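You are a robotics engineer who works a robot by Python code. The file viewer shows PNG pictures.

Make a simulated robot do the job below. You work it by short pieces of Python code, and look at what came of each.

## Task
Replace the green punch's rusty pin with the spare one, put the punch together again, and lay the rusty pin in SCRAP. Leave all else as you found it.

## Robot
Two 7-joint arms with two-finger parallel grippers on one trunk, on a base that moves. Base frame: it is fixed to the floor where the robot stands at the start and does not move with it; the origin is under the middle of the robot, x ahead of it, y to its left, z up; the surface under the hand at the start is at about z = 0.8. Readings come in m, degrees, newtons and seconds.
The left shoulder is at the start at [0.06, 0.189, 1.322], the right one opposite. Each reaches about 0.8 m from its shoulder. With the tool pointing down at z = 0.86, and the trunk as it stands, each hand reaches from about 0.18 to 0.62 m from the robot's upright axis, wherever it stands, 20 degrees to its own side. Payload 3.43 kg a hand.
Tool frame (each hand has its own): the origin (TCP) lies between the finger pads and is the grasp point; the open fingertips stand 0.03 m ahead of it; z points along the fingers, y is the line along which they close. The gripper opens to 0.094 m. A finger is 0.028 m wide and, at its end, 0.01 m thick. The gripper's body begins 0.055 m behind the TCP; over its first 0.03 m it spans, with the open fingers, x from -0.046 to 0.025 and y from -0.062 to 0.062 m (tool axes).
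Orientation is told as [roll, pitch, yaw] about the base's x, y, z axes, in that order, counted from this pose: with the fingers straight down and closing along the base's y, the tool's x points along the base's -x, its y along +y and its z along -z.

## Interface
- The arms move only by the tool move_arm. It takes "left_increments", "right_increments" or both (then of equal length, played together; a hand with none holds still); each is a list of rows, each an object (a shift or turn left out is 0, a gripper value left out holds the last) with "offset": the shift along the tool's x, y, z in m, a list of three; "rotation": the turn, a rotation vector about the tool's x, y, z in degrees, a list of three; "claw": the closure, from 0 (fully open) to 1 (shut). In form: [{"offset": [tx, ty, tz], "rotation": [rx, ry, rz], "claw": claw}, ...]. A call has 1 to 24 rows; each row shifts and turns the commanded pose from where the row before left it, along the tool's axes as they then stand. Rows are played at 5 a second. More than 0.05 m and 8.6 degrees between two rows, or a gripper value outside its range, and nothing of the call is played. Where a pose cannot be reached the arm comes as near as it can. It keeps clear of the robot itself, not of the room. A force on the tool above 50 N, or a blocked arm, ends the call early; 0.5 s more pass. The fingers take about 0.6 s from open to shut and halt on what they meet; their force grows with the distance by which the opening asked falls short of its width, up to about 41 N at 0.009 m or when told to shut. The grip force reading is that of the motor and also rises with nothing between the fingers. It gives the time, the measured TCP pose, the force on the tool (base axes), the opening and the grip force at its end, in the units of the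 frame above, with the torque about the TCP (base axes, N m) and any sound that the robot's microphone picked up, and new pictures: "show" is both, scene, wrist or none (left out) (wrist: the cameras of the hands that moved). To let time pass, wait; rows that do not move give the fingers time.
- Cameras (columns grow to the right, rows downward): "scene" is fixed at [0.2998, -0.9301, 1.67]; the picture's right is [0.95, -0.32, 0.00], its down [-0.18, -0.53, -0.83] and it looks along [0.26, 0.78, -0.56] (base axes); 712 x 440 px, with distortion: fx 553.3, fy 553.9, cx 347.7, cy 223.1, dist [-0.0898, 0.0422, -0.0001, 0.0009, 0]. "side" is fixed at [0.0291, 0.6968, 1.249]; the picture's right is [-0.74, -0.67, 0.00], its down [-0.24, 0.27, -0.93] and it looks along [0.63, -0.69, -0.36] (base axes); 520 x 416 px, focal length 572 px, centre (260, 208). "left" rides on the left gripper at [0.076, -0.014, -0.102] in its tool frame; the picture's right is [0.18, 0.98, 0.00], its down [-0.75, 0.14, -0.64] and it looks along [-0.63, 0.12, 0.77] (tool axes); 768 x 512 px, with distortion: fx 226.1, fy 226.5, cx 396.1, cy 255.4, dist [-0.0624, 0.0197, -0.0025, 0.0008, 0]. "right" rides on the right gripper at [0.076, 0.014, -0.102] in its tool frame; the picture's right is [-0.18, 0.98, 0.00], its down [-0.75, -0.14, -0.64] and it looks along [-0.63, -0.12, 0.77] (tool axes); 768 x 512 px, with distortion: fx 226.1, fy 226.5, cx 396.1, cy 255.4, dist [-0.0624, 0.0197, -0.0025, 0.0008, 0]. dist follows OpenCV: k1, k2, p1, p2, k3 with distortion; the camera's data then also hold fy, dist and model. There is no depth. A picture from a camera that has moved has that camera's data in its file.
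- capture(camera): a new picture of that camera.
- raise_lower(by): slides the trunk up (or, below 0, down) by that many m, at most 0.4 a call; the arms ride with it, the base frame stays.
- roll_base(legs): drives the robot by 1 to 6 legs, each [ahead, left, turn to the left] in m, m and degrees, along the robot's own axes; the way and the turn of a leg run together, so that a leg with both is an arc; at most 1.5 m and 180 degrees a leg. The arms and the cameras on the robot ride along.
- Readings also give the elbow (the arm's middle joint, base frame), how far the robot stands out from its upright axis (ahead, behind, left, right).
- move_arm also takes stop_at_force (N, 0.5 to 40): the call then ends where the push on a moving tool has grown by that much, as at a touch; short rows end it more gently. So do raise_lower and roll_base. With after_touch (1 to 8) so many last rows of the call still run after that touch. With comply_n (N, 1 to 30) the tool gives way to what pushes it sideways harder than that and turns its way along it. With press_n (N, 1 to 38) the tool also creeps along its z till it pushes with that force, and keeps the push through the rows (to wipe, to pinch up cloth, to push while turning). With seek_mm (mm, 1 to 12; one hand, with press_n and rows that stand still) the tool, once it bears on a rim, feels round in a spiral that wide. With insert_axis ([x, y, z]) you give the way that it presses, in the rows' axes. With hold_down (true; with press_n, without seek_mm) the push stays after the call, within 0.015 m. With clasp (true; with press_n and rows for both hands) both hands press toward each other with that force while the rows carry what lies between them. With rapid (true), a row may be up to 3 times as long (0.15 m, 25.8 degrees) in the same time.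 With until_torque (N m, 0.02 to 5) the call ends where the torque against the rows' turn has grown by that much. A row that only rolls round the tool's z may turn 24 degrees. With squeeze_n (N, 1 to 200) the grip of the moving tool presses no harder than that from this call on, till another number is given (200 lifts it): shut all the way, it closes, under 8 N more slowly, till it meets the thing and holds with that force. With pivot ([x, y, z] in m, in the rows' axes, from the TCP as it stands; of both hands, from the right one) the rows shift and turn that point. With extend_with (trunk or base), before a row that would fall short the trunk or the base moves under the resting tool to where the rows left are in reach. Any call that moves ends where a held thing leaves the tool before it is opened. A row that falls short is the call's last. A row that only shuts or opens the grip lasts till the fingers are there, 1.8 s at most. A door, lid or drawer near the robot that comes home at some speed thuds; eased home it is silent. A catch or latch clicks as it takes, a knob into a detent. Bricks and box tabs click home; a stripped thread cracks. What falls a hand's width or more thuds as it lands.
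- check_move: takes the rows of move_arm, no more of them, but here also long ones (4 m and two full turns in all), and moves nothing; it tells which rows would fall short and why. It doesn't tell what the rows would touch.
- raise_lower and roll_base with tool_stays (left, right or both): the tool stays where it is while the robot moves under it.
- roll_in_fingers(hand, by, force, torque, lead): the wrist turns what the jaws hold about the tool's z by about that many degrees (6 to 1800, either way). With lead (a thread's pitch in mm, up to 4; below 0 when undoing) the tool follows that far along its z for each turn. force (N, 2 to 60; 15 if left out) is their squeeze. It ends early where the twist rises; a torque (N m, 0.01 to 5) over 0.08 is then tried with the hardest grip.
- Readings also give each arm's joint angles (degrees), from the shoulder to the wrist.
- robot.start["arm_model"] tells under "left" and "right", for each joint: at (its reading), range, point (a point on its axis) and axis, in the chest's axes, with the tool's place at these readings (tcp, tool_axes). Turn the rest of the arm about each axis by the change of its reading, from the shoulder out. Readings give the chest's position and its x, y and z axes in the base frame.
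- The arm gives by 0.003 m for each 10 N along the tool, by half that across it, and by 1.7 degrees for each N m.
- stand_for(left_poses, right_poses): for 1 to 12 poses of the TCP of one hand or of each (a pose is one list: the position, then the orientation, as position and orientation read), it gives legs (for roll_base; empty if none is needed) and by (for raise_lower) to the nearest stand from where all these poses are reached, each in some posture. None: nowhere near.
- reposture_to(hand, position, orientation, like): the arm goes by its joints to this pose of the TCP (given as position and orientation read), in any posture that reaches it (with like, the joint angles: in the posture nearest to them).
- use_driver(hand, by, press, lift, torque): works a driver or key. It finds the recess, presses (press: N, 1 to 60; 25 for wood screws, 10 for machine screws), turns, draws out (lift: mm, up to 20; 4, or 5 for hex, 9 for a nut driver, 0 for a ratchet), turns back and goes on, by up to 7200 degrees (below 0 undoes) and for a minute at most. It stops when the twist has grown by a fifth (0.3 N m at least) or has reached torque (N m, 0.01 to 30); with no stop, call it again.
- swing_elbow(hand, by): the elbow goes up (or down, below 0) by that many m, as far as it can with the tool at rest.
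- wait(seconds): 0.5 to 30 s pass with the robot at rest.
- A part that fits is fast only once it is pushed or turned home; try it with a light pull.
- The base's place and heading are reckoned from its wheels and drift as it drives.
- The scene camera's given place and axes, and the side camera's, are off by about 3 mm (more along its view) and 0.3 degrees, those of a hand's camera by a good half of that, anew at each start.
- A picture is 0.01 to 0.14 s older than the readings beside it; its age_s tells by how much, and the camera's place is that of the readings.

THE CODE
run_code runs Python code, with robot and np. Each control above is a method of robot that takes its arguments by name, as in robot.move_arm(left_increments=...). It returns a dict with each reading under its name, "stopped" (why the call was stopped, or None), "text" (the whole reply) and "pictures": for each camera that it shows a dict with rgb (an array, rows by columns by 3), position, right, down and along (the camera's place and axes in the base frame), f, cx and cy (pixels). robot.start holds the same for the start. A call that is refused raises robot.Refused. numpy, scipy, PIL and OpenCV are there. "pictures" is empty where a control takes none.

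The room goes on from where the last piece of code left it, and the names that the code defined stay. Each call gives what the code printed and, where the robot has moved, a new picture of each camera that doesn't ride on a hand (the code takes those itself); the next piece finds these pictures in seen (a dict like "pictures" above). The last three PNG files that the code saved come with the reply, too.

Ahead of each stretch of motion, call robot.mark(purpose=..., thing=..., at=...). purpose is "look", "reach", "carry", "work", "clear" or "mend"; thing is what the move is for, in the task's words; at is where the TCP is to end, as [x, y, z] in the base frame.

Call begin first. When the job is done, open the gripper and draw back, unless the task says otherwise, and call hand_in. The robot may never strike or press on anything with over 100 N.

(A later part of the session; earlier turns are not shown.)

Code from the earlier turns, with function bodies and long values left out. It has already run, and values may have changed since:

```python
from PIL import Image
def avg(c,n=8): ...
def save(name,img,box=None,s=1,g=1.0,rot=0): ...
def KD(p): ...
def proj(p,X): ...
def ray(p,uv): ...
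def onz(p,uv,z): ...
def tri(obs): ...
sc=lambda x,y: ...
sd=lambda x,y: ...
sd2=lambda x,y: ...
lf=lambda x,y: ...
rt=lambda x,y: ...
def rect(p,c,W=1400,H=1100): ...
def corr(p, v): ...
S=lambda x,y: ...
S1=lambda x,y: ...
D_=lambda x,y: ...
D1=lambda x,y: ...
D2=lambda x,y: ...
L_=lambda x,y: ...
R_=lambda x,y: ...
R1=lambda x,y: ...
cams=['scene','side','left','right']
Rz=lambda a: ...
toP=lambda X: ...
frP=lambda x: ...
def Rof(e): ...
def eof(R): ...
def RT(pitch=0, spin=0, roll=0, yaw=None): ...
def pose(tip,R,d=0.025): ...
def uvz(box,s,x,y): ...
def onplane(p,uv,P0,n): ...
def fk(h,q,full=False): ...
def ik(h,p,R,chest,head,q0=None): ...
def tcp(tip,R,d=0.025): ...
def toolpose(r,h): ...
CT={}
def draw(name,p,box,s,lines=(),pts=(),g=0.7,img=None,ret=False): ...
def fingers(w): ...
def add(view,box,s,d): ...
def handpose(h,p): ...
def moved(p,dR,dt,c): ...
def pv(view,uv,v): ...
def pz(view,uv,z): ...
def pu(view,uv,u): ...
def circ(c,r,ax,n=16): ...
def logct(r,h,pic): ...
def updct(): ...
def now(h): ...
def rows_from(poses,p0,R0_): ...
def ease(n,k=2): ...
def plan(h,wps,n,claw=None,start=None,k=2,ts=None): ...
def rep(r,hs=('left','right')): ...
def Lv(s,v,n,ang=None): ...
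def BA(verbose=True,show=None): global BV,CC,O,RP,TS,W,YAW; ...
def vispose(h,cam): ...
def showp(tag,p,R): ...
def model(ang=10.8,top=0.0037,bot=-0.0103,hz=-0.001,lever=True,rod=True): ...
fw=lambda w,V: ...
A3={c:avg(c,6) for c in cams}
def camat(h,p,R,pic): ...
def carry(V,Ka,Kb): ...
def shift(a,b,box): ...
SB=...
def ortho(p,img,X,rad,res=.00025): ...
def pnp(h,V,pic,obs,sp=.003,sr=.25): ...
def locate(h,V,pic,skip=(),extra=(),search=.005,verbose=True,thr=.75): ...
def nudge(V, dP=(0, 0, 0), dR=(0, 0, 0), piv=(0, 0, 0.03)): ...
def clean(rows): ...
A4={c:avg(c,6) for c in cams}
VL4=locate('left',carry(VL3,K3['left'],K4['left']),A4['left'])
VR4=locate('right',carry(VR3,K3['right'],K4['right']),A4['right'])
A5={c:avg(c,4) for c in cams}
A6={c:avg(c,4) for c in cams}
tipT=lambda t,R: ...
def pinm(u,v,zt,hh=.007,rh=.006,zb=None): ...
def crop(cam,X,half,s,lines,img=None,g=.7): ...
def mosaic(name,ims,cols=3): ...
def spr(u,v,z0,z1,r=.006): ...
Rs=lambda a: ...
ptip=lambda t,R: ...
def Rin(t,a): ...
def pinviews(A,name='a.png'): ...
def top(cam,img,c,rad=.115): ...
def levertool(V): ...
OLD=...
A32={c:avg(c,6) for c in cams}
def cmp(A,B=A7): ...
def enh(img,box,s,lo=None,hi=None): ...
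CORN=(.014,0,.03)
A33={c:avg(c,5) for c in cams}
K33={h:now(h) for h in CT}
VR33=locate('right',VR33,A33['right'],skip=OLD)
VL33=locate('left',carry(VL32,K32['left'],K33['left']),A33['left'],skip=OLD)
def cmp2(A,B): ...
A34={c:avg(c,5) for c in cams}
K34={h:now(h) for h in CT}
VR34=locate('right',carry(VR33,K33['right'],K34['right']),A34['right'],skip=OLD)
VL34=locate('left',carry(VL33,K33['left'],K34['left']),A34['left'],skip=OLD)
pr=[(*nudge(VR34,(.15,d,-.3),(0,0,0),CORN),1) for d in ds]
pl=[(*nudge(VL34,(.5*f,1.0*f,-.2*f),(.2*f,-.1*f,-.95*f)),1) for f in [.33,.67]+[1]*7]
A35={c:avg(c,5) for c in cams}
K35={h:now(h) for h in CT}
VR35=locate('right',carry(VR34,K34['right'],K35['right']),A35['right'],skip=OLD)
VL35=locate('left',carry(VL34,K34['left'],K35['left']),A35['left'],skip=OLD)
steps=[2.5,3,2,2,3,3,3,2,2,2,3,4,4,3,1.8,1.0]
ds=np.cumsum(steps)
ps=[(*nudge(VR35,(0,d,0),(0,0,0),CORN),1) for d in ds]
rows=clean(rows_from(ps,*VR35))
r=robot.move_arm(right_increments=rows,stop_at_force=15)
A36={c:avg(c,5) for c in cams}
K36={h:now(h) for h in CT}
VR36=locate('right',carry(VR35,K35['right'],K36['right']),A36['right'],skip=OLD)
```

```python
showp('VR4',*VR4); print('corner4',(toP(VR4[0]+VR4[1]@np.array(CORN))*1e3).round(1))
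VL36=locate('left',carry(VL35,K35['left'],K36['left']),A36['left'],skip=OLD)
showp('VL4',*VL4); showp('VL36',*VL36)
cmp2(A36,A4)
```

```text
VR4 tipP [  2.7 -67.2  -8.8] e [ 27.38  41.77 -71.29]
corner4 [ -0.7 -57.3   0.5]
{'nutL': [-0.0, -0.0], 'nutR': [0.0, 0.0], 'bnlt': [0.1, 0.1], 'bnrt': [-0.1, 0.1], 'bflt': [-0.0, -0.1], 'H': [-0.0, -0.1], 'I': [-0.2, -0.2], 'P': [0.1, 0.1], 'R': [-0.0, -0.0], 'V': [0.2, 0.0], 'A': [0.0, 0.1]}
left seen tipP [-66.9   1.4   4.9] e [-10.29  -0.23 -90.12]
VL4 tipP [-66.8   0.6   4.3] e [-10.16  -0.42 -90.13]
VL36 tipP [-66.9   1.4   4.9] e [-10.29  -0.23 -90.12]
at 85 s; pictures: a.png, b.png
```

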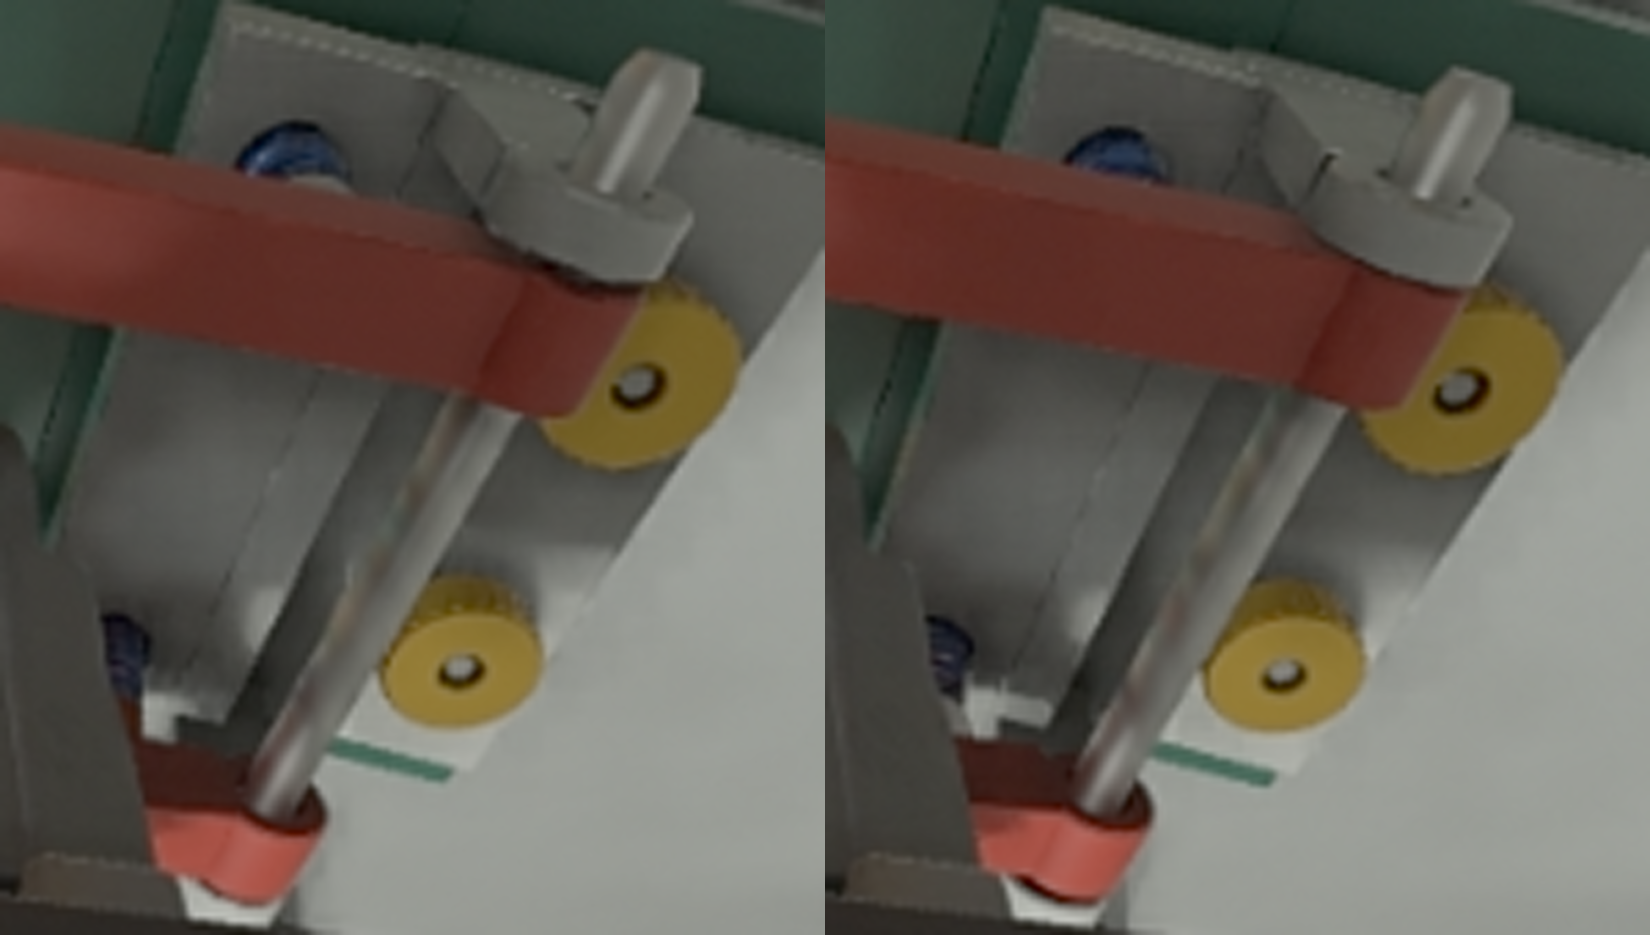

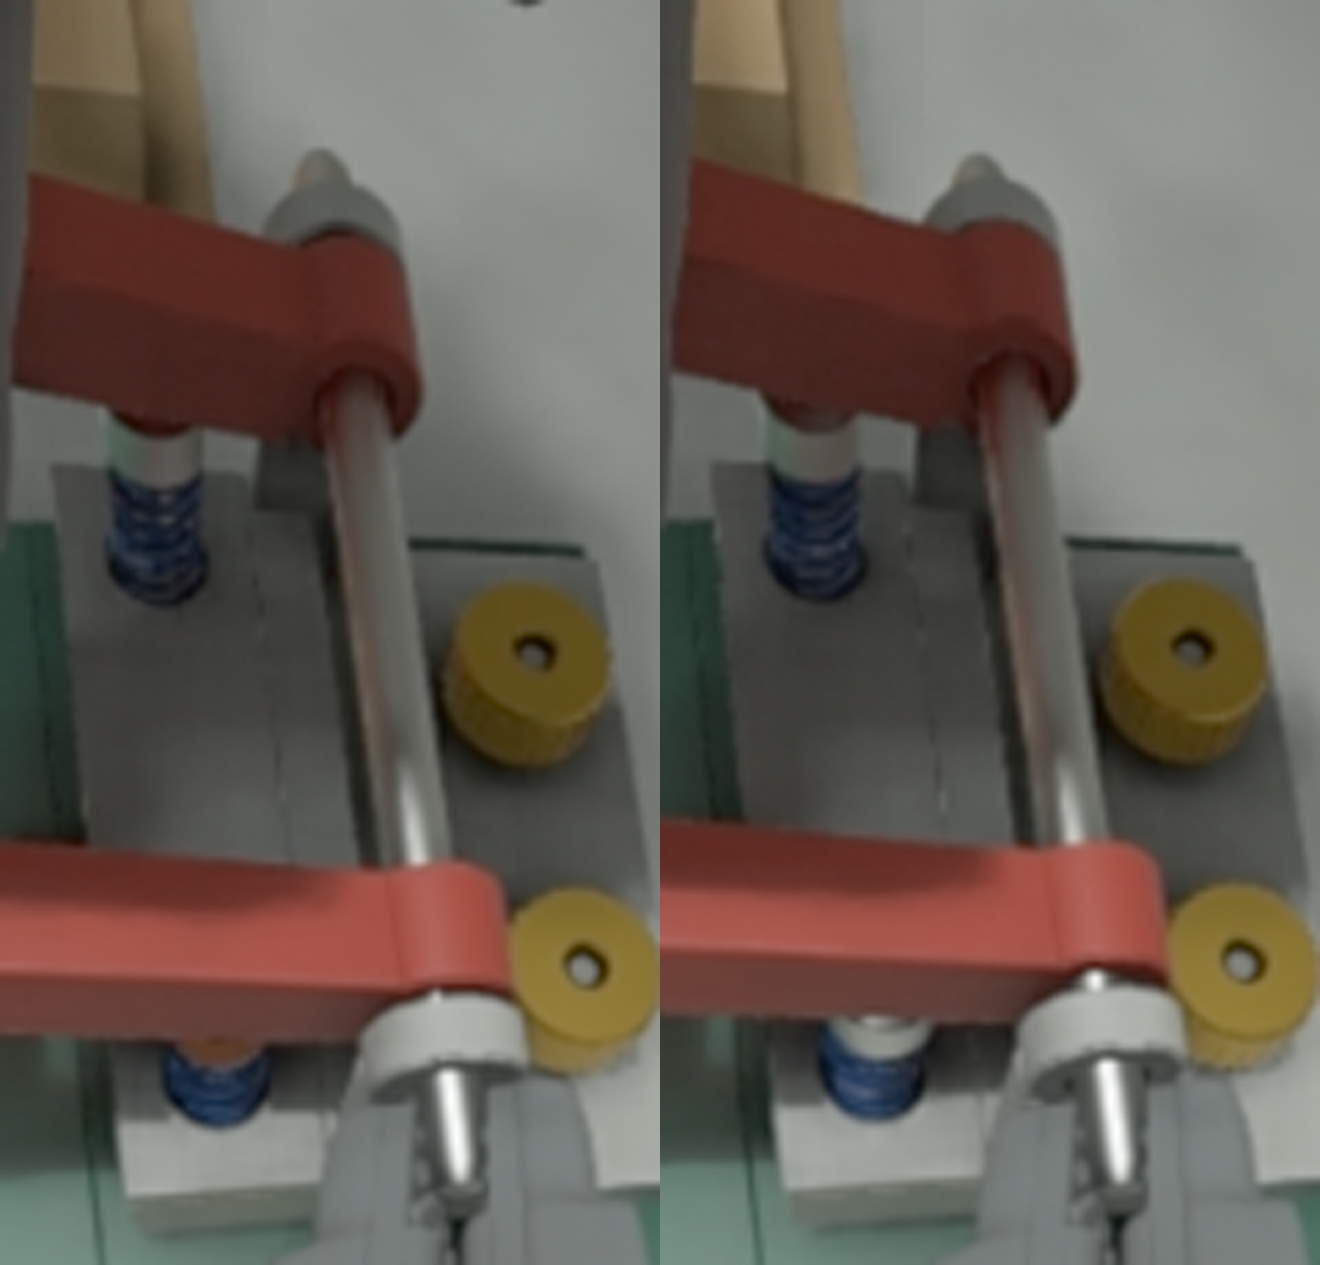

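```python
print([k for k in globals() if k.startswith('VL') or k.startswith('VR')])
def ring(v,r=.004): return [frP((r*np.cos(a),v,r*np.sin(a))) for a in np.linspace(0,2*np.pi,25)]
ims=[]
for A,V in ((A3,globals().get('VL3',VL4)),(A4,VL4),(A36,VL36)):
    q=camat('left',*V,A['left'])
    ims.append(draw(None,q,(510,130,556,185),12,[ring(.0676,.003),ring(.056,.005)],g=.65,ret=True))
Image.fromarray(np.concatenate(ims,1)).save('a.png')
```

```text
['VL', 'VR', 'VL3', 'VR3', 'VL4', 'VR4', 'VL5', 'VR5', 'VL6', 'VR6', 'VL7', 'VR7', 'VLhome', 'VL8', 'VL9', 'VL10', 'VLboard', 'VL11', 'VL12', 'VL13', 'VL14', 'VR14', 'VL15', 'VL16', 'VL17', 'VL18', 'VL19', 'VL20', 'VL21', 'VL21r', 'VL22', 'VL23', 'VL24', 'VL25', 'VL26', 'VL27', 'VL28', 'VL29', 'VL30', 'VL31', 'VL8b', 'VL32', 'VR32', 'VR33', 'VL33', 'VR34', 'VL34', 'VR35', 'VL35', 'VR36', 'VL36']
at 85 s; pictures: a.png
```

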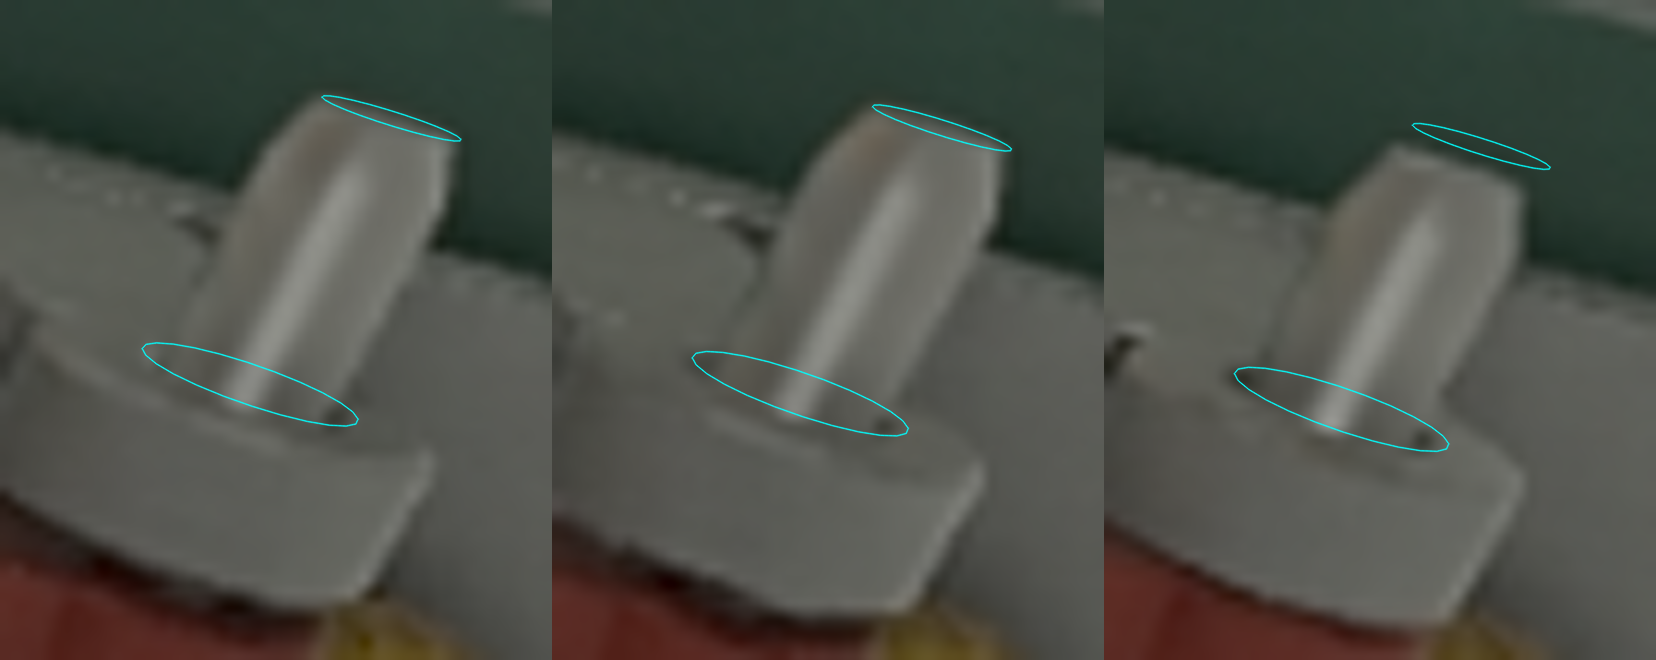

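```python
ps=[(*nudge(VR36,(0,d,0),(0,0,0),CORN),1) for d in (1.2,2.3,2.3)]
pl=[(*nudge(VL36,(0,-.8*s,-.5*s),(0,0,0)),1) for s in (.5,1,1)]
robot.mark(purpose='work',thing="punch's hinge rod",at=ps[-1][0].round(4).tolist())
r=robot.move_arm(right_increments=clean(rows_from(ps,*VR36)),left_increments=clean(rows_from(pl,*VL36)),stop_at_force=12)
rep(r)
A37={c:avg(c,5) for c in cams}; K37={h:now(h) for h in CT}
VR37=locate('right',carry(VR36,K36['right'],K37['right']),A37['right'],skip=OLD)
VL37=locate('left',carry(VL36,K36['left'],K37['left']),A37['left'],skip=OLD)
print('corner',(toP(VR37[0]+VR37[1]@np.array(CORN))*1e3).round(1))
cmp2(A37,A4)
ims=[]
for A,V in ((A4,VL4),(A37,VL37)):
    q=camat('left',*V,A['left'])
    ims.append(draw(None,q,(510,130,556,185),12,[ring(.0676,.003),ring(.056,.005)],g=.65,ret=True))
Image.fromarray(np.concatenate(ims,1)).save('c.png')
```

```text
t 85.5 stopped None
 > left joints allow a turn about the tool's z of: [90.0, -250.0]
 > right joints allow a turn about the tool's z of: [190.0, -190.0]
left tipP [-70.   -1.8   3.1] e [-10.18  -0.27 -89.97] F [-1.2  2.2  3.9] T [-0.08  0.03  0.16] open 0.0143 gf 41.0 q [-14.6, 42.5, 61.6, 51.8, 6.8, 33.7, -75.9]
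right tipP [  1.8 -64.1  -9.7] e [ 27.82  41.85 -71.05] F [ 2.1 -8.7 -0.5] T [-0.07 -0.05 -0.06] open 0.0067 gf 41.1 q [-6.5, 66.9, 41.5, 59.2, 99.5, 45.5, -11.5]
trunk [-0.886, 0.104]
{'nutL': [0.1, -0.3], 'nutR': [0.2, -0.1], 'bnlt': [-0.2, 0.4], 'bnrt': [0.3, 1.5], 'bflt': [-0.2, 0.2], 'hnr': [-0.3, 0.2], 'A': [0.0, -0.6], 'E': [0.1, -0.2], 'G': [0.0, 0.0]}
right seen tipP [  2.8 -66.6  -9. ] e [ 27.72  41.88 -71.06]
{'nutL': [0.1, 0.1], 'nutR': [0.1, 0.0], 'bnlt': [-0.0, -0.2], 'bnrt': [-0.3, 0.0], 'bflt': [-0.1, -0.0], 'H': [0.0, -0.1], 'I': [-0.2, 0.1], 'P': [0.0, 0.1], 'R': [0.1, 0.0], 'V': [0.1, 0.0], 'A': [0.1, 0.0]}
left seen tipP [-66.9   0.8   4.8] e [-10.22  -0.23 -90.06]
corner [ -0.6 -56.7   0.4]
at 86 s; pictures: scene, side, a.png, b.png, c.png
```

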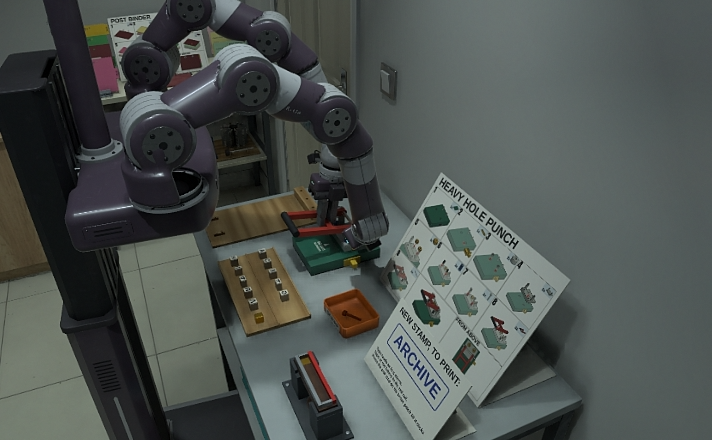

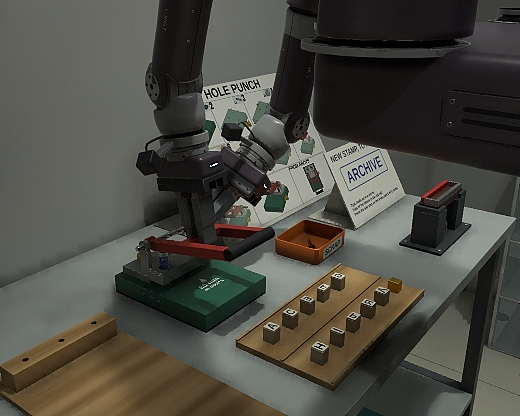

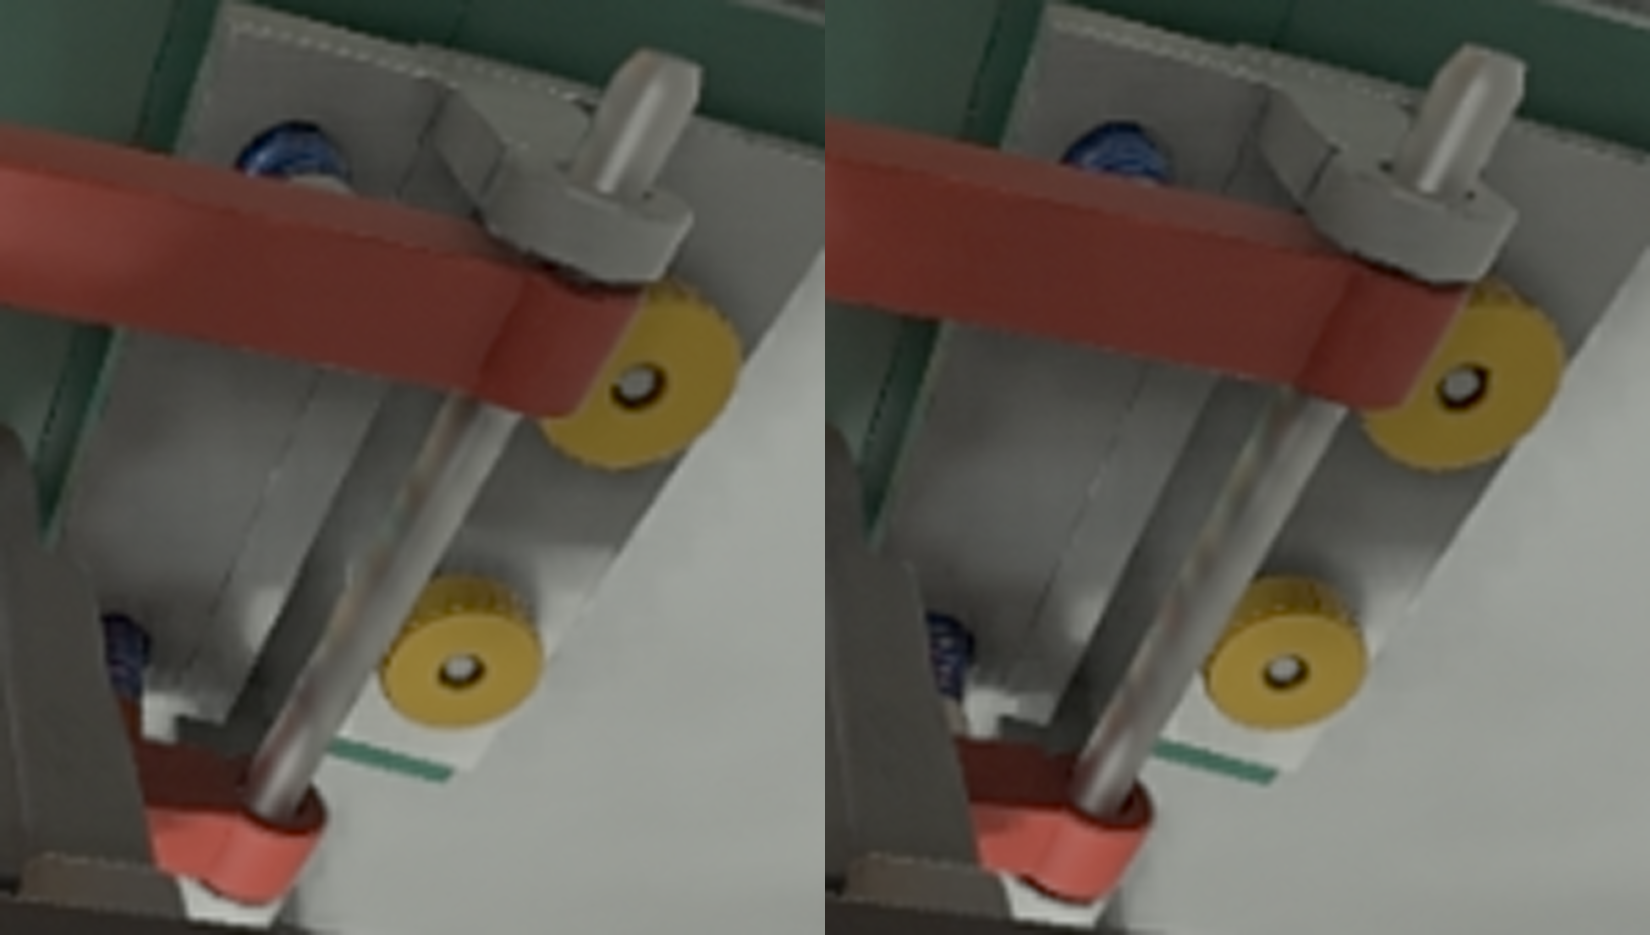

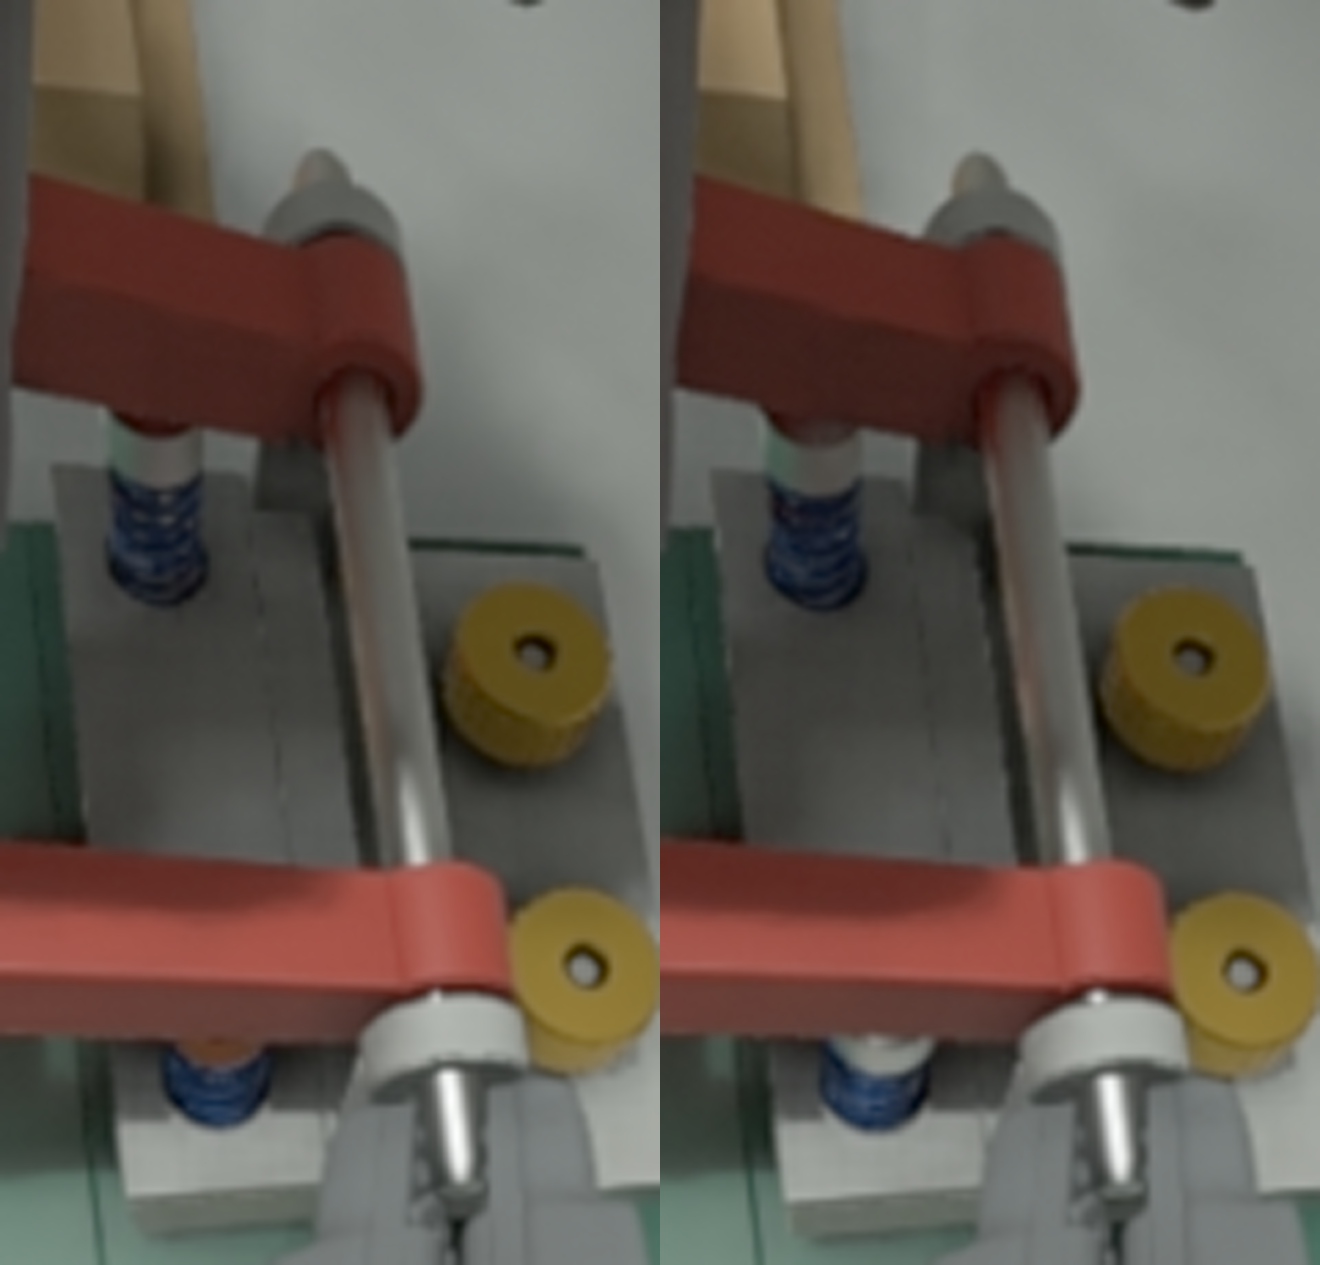

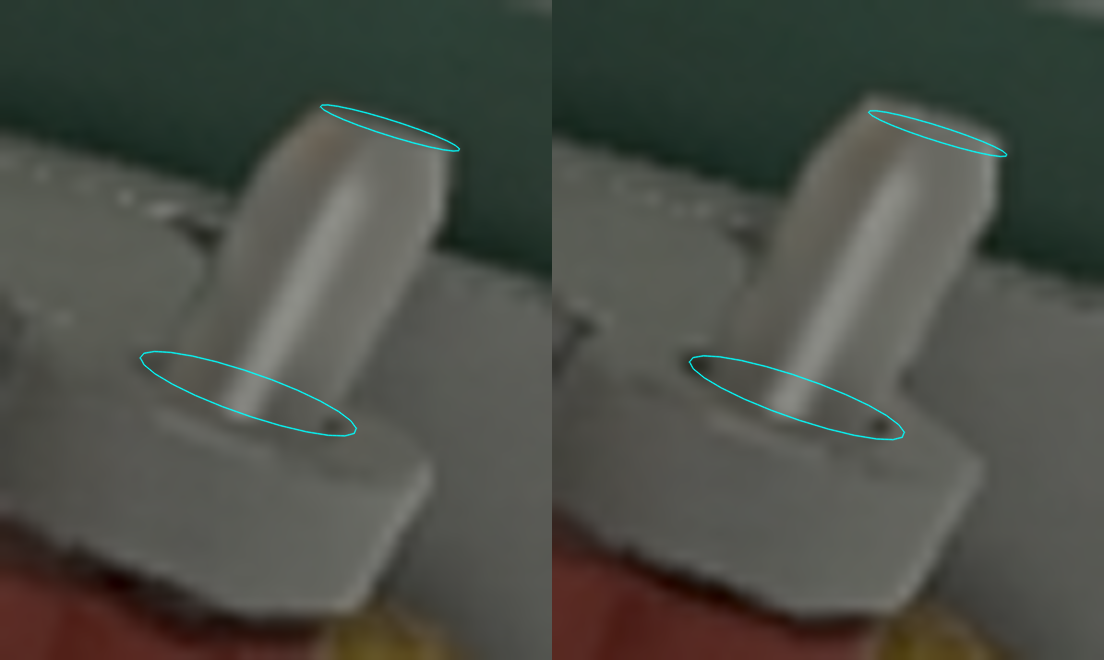

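```python
ps=[(*nudge(VR37,(0.2*s,-2.4*s,0),(0,0,0),CORN),1) for s in (.5,1,1,1)]
robot.mark(purpose='work',thing="punch's hinge rod",at=ps[-1][0].round(4).tolist())
r=robot.move_arm(right_increments=clean(rows_from(ps,*VR37)))
rep(r)
A38={c:avg(c,5) for c in cams}; K38={h:now(h) for h in CT}
VR38=locate('right',carry(VR37,K37['right'],K38['right']),A38['right'],skip=OLD)
VL38=locate('left',carry(VL37,K37['left'],K38['left']),A38['left'],skip=OLD)
print('corner',(toP(VR38[0]+VR38[1]@np.array(CORN))*1e3).round(1))
ims=[]
for A,V in ((A4,VL4),(A37,VL37),(A38,VL38)):
    q=camat('left',*V,A['left'])
    ims.append(draw(None,q,(510,130,556,185),12,[ring(.0676,.003),ring(.056,.005)],g=.65,ret=True))
Image.fromarray(np.concatenate(ims,1)).save('c.png')
draw('a.png',A38['right'],(0,0,768,512),2); draw('b.png',A38['left'],(0,0,768,512),2)
print(r['text'])
```

```text
t 86.4 stopped None
 > left_mean force: [-0.15, 1.23, 2.9]
 > right_mean force: [0.18, -4.12, 0.02]
 > right joints allow a turn about the tool's z of: [190.0, -190.0]
left tipP [-69.9  -1.6   3. ] e [-10.13  -0.29 -90.07] F [-0.9  2.   2. ] T [-0.04 -0.02  0.21] open 0.0143 gf 41.2 q [-14.7, 42.6, 61.5, 51.7, 6.7, 33.8, -75.9]
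right tipP [  1.7 -64.2  -9.7] e [ 27.75  41.91 -70.99] F [-0.1 -4.1  0.7] T [-0.1  -0.   -0.13] open 0.0069 gf 41.2 q [-6.4, 67.2, 41.2, 59.1, 99.1, 45.6, -11.1]
trunk [-0.886, 0.104]
{'nutL': [0.1, -0.3], 'nutR': [0.2, -0.3], 'bnlt': [-0.2, 0.3], 'bnrt': [0.4, 1.4], 'bflt': [-0.1, 0.2], 'hnr': [-0.3, 0.4], 'A': [-0.0, -0.5], 'E': [0.3, -0.1], 'G': [-0.1, -0.0]}
right seen tipP [  2.7 -66.6  -9. ] e [ 27.7   41.93 -71.03]
{'nutL': [0.1, -0.1], 'nutR': [0.1, -0.1], 'bnlt': [-0.0, -0.1], 'bnrt': [-0.2, 0.1], 'bflt': [-0.1, 0.2], 'H': [0.0, 0.0], 'I': [-0.2, -0.0], 'P': [0.1, 0.0], 'R': [0.1, 0.0], 'V': [0.1, -0.0], 'A': [0.0, -0.0]}
left seen tipP [-66.8   0.9   4.7] e [-10.18  -0.26 -90.19]
corner [ -0.7 -56.8   0.4]
t: 86.4
left_position: [0.6138, 0.1885, 0.9238]
left_orientation: [-10.2, -0.3, -84.9]
left_contact_force: [-1.1, 1.9, 2.0]
left_mean force: [-0.15, 1.23, 2.9]
left_wrist_torque: [-0.04, -0.02, 0.21]
left_opening: 0.0143
left_grasp_force: 41.2
left_joint angles: [-14.7, 42.6, 61.5, 51.7, 6.7, 33.8, -75.9]
left_elbow: [0.5109, 0.2305, 1.3602]
right_position: [0.6807, 0.1072, 0.9002]
right_orientation: [27.8, 41.9, -65.8]
right_contact_force: [0.3, -4.1, 0.7]
right_mean force: [0.18, -4.12, 0.02]
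right_wrist_torque: [-0.1, -0.01, -0.13]
right_opening: 0.0069
right_grasp_force: 41.2
right_joint angles: [-6.4, 67.2, 41.2, 59.1, 99.1, 45.6, -11.1]
right_elbow: [0.5477, -0.0527, 1.2934]
right joints allow a turn about the tool's z of: [190.0, -190.0]
trunk travel left (down, up): [-0.886, 0.104]
robot x, y, heading: [0.203, 0.1063, -0.1]
stands out: [0.518, 0.262, 0.268, 0.262]
chest position: [0.2067, 0.1052, 1.3132]
chest axes: [[1.0, -0.0032, -0.002], [0.0032, 1.0, 0.0005], [0.002, -0.0006, 1.0]]
at 86 s; pictures: scene, side, c.png, a.png, b.png
```

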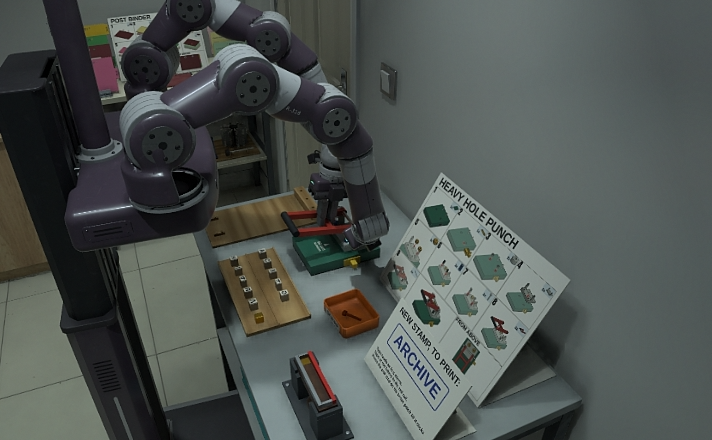

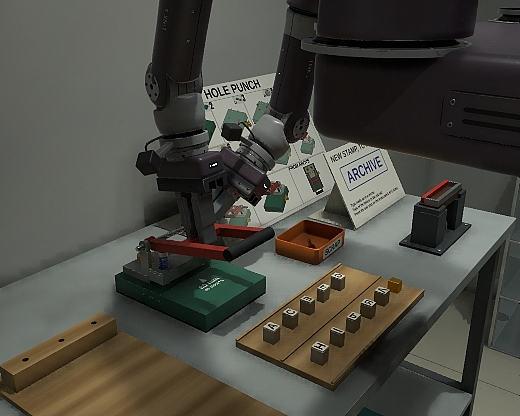

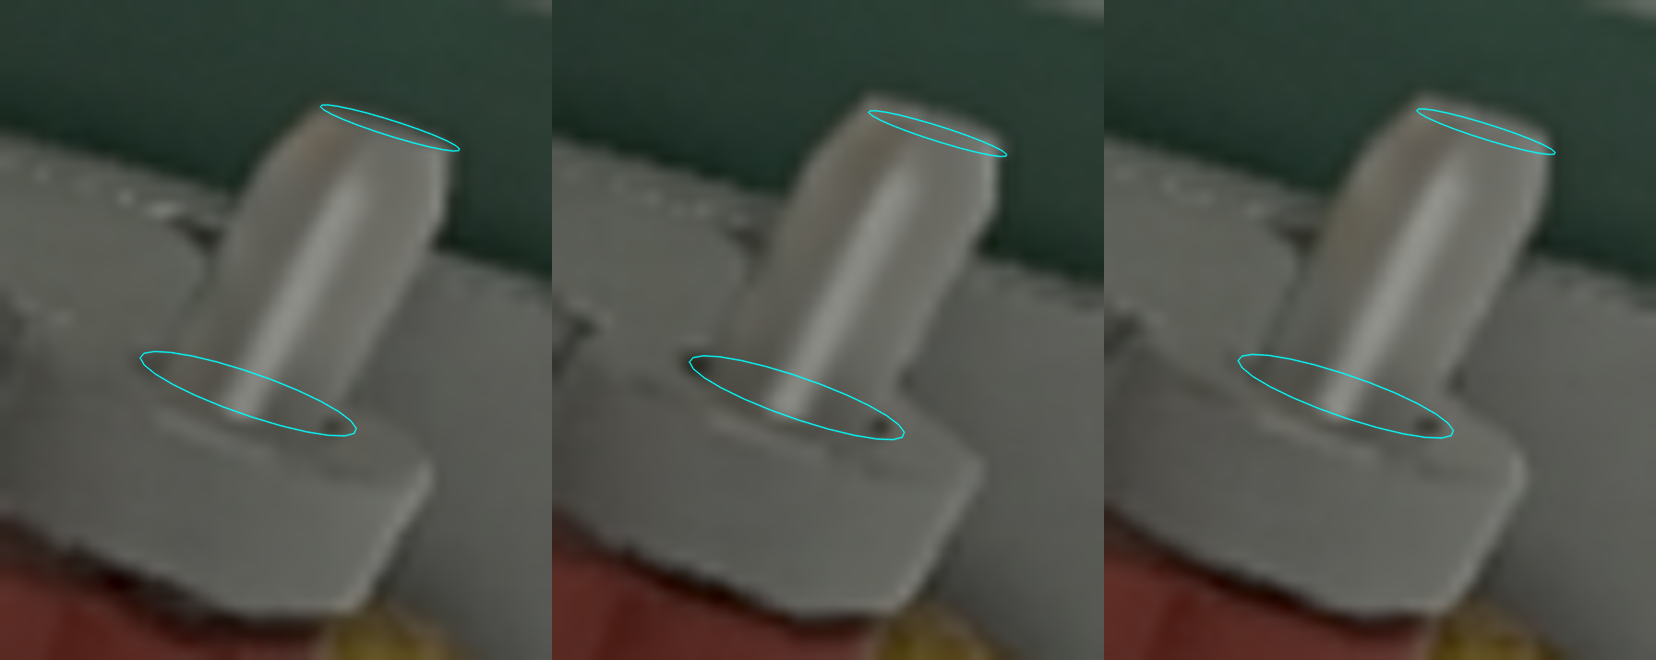

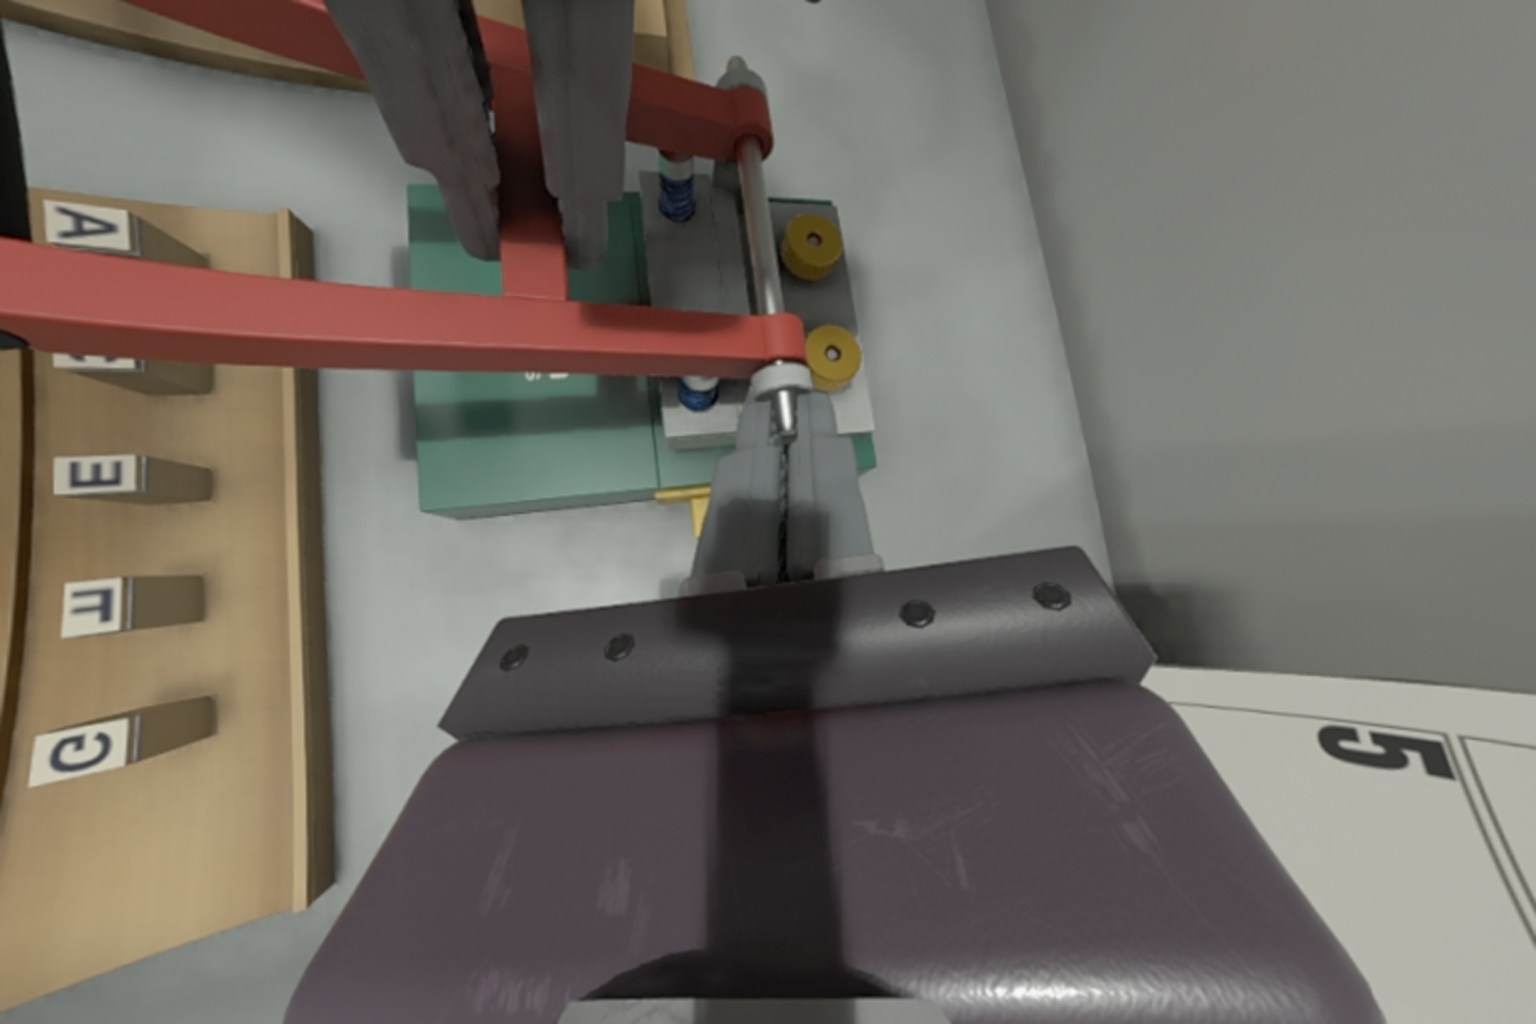

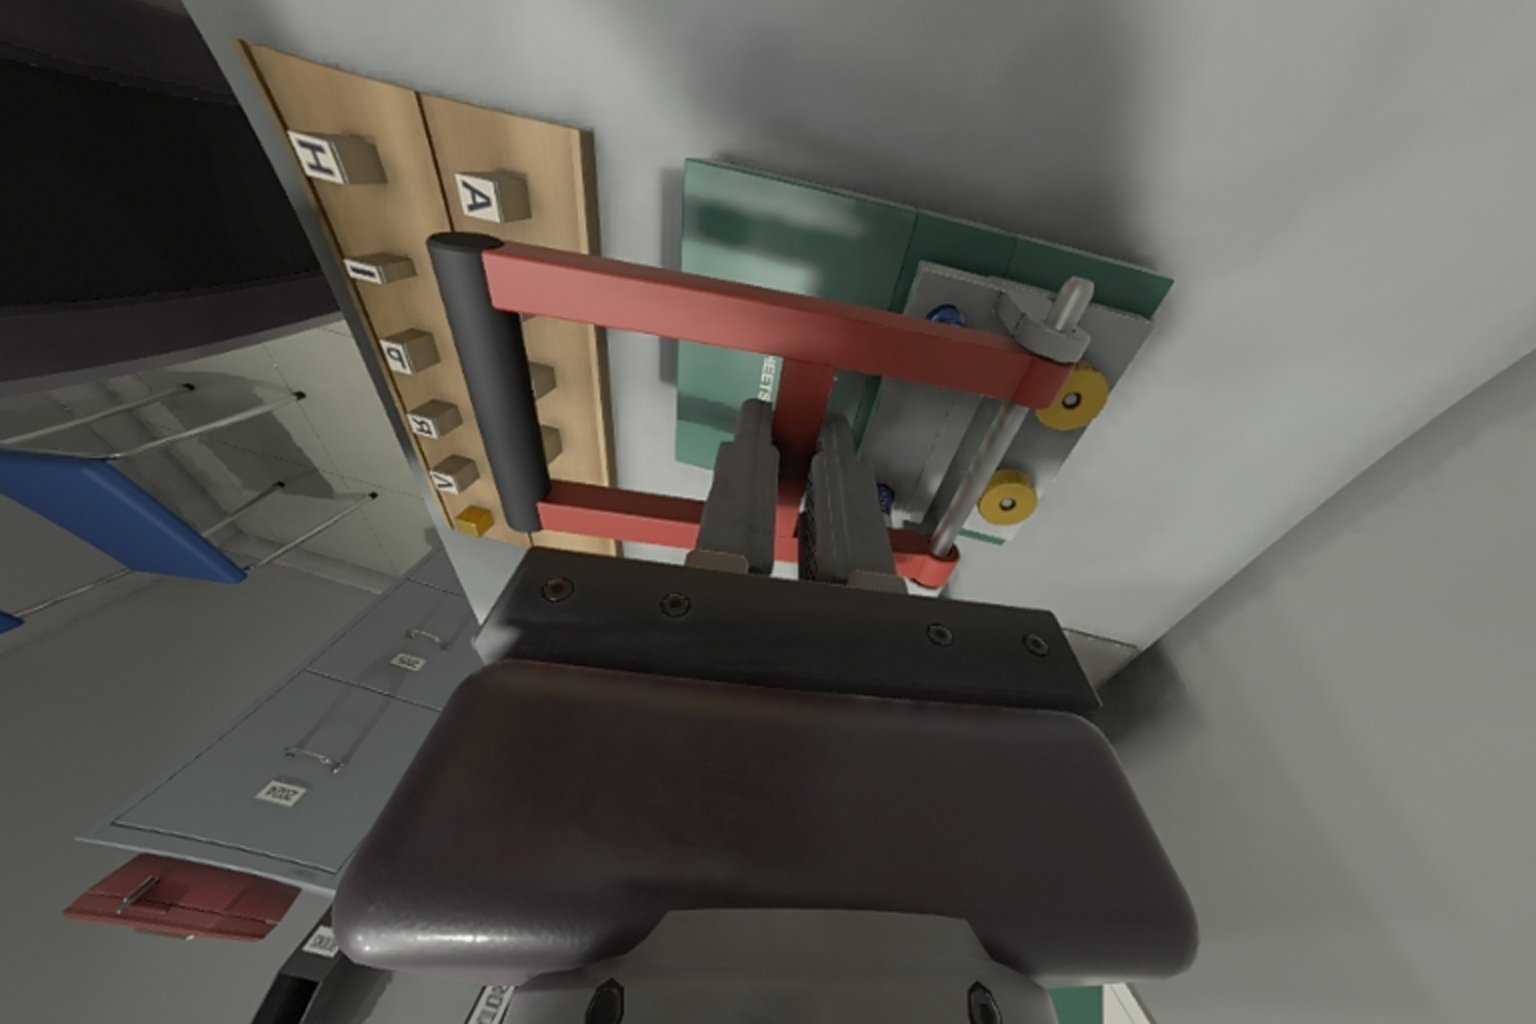

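```python
ps=[(*nudge(VR38,(0,-3.2*s,0),(0,0,0),CORN),1) for s in (.5,1,1,1)]
robot.mark(purpose='work',thing="punch's hinge rod",at=ps[-1][0].round(4).tolist())
r=robot.move_arm(right_increments=clean(rows_from(ps,*VR38)))
rep(r)
A39={c:avg(c,5) for c in cams}; K39={h:now(h) for h in CT}
VR39=locate('right',carry(VR38,K38['right'],K39['right']),A39['right'],skip=OLD)
VL39=locate('left',carry(VL38,K38['left'],K39['left']),A39['left'],skip=OLD)
print('corner',(toP(VR39[0]+VR39[1]@np.array(CORN))*1e3).round(1))
ims=[]
for A,V in ((A4,VL4),(A38,VL38),(A39,VL39)):
    q=camat('left',*V,A['left'])
    ims.append(draw(None,q,(510,130,556,185),12,[ring(.0676,.003),ring(.056,.005)],g=.65,ret=True))
Image.fromarray(np.concatenate(ims,1)).save('c.png')
for k in ('VR','VR3','VR14','VR7','VL','VL3'):
    try: showp(k,*globals()[k])
    except Exception as e: print(k,e)
```

```text
t 87.5 stopped None
 > left_mean force: [-0.49, -1.08, 2.67]
 > right_mean force: [0.48, 3.63, -0.02]
 > right joints allow a turn about the tool's z of: [190.0, -190.0]
left tipP [-69.8  -1.3   2.8] e [ -9.98  -0.31 -90.18] F [-1.  -1.   2.2] T [-0.16  0.    0.01] open 0.0143 gf 40.9 q [-14.8, 42.5, 61.6, 51.8, 6.6, 33.5, -75.8]
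right tipP [  2.3 -64.3  -8.2] e [ 27.7   42.01 -71.02] F [0.4 3.5 0.1] T [-0.01  0.01 -0.12] open 0.0063 gf 41.1 q [-6.2, 67.3, 41.2, 59.1, 98.8, 45.8, -11.0]
trunk [-0.886, 0.104]
{'nutL': [-0.0, -0.4], 'nutR': [0.5, -0.2], 'bnlt': [-0.3, 0.5], 'bnrt': [0.3, 1.2], 'bflt': [-0.2, 0.3], 'hnr': [-0.3, 0.3], 'A': [0.0, -0.4], 'E': [0.0, -0.3], 'G': [0.0, 0.1]}
right seen tipP [  2.7 -66.7  -9. ] e [ 27.67  42.06 -70.93]
{'nutL': [0.0, -0.0], 'nutR': [0.0, 0.0], 'bnlt': [0.0, 0.0], 'bnrt': [-0.2, -0.0], 'bflt': [0.0, -0.0], 'H': [-0.1, 0.0], 'I': [-0.1, -0.0], 'P': [0.1, 0.0], 'R': [0.1, 0.0], 'V': [-0.0, -0.1], 'A': [0.1, 0.0]}
left seen tipP [-66.8   1.2   4.5] e [-10.05  -0.25 -90.3 ]
corner [ -0.6 -56.9   0.4]
VR tipP [ -3.7 -94.2  13.5] e [ 26.81  41.46 -71.11]
VR3 tipP [  3.  -66.2 -11.3] e [ 27.35  41.71 -71.23]
VR14 tipP [   2.9 -202.3  -10.1] e [ 26.98  41.72 -71.48]
VR7 tipP [   2.9 -201.7   -8.6] e [ 27.45  41.64 -71.03]
VL tipP [-56.8  -1.5  44.4] e [-10.53   0.32 -89.59]
VL3 tipP [-66.8   0.2   5.3] e [-10.8   -0.11 -90.08]
at 87 s; pictures: scene, side, c.png
```

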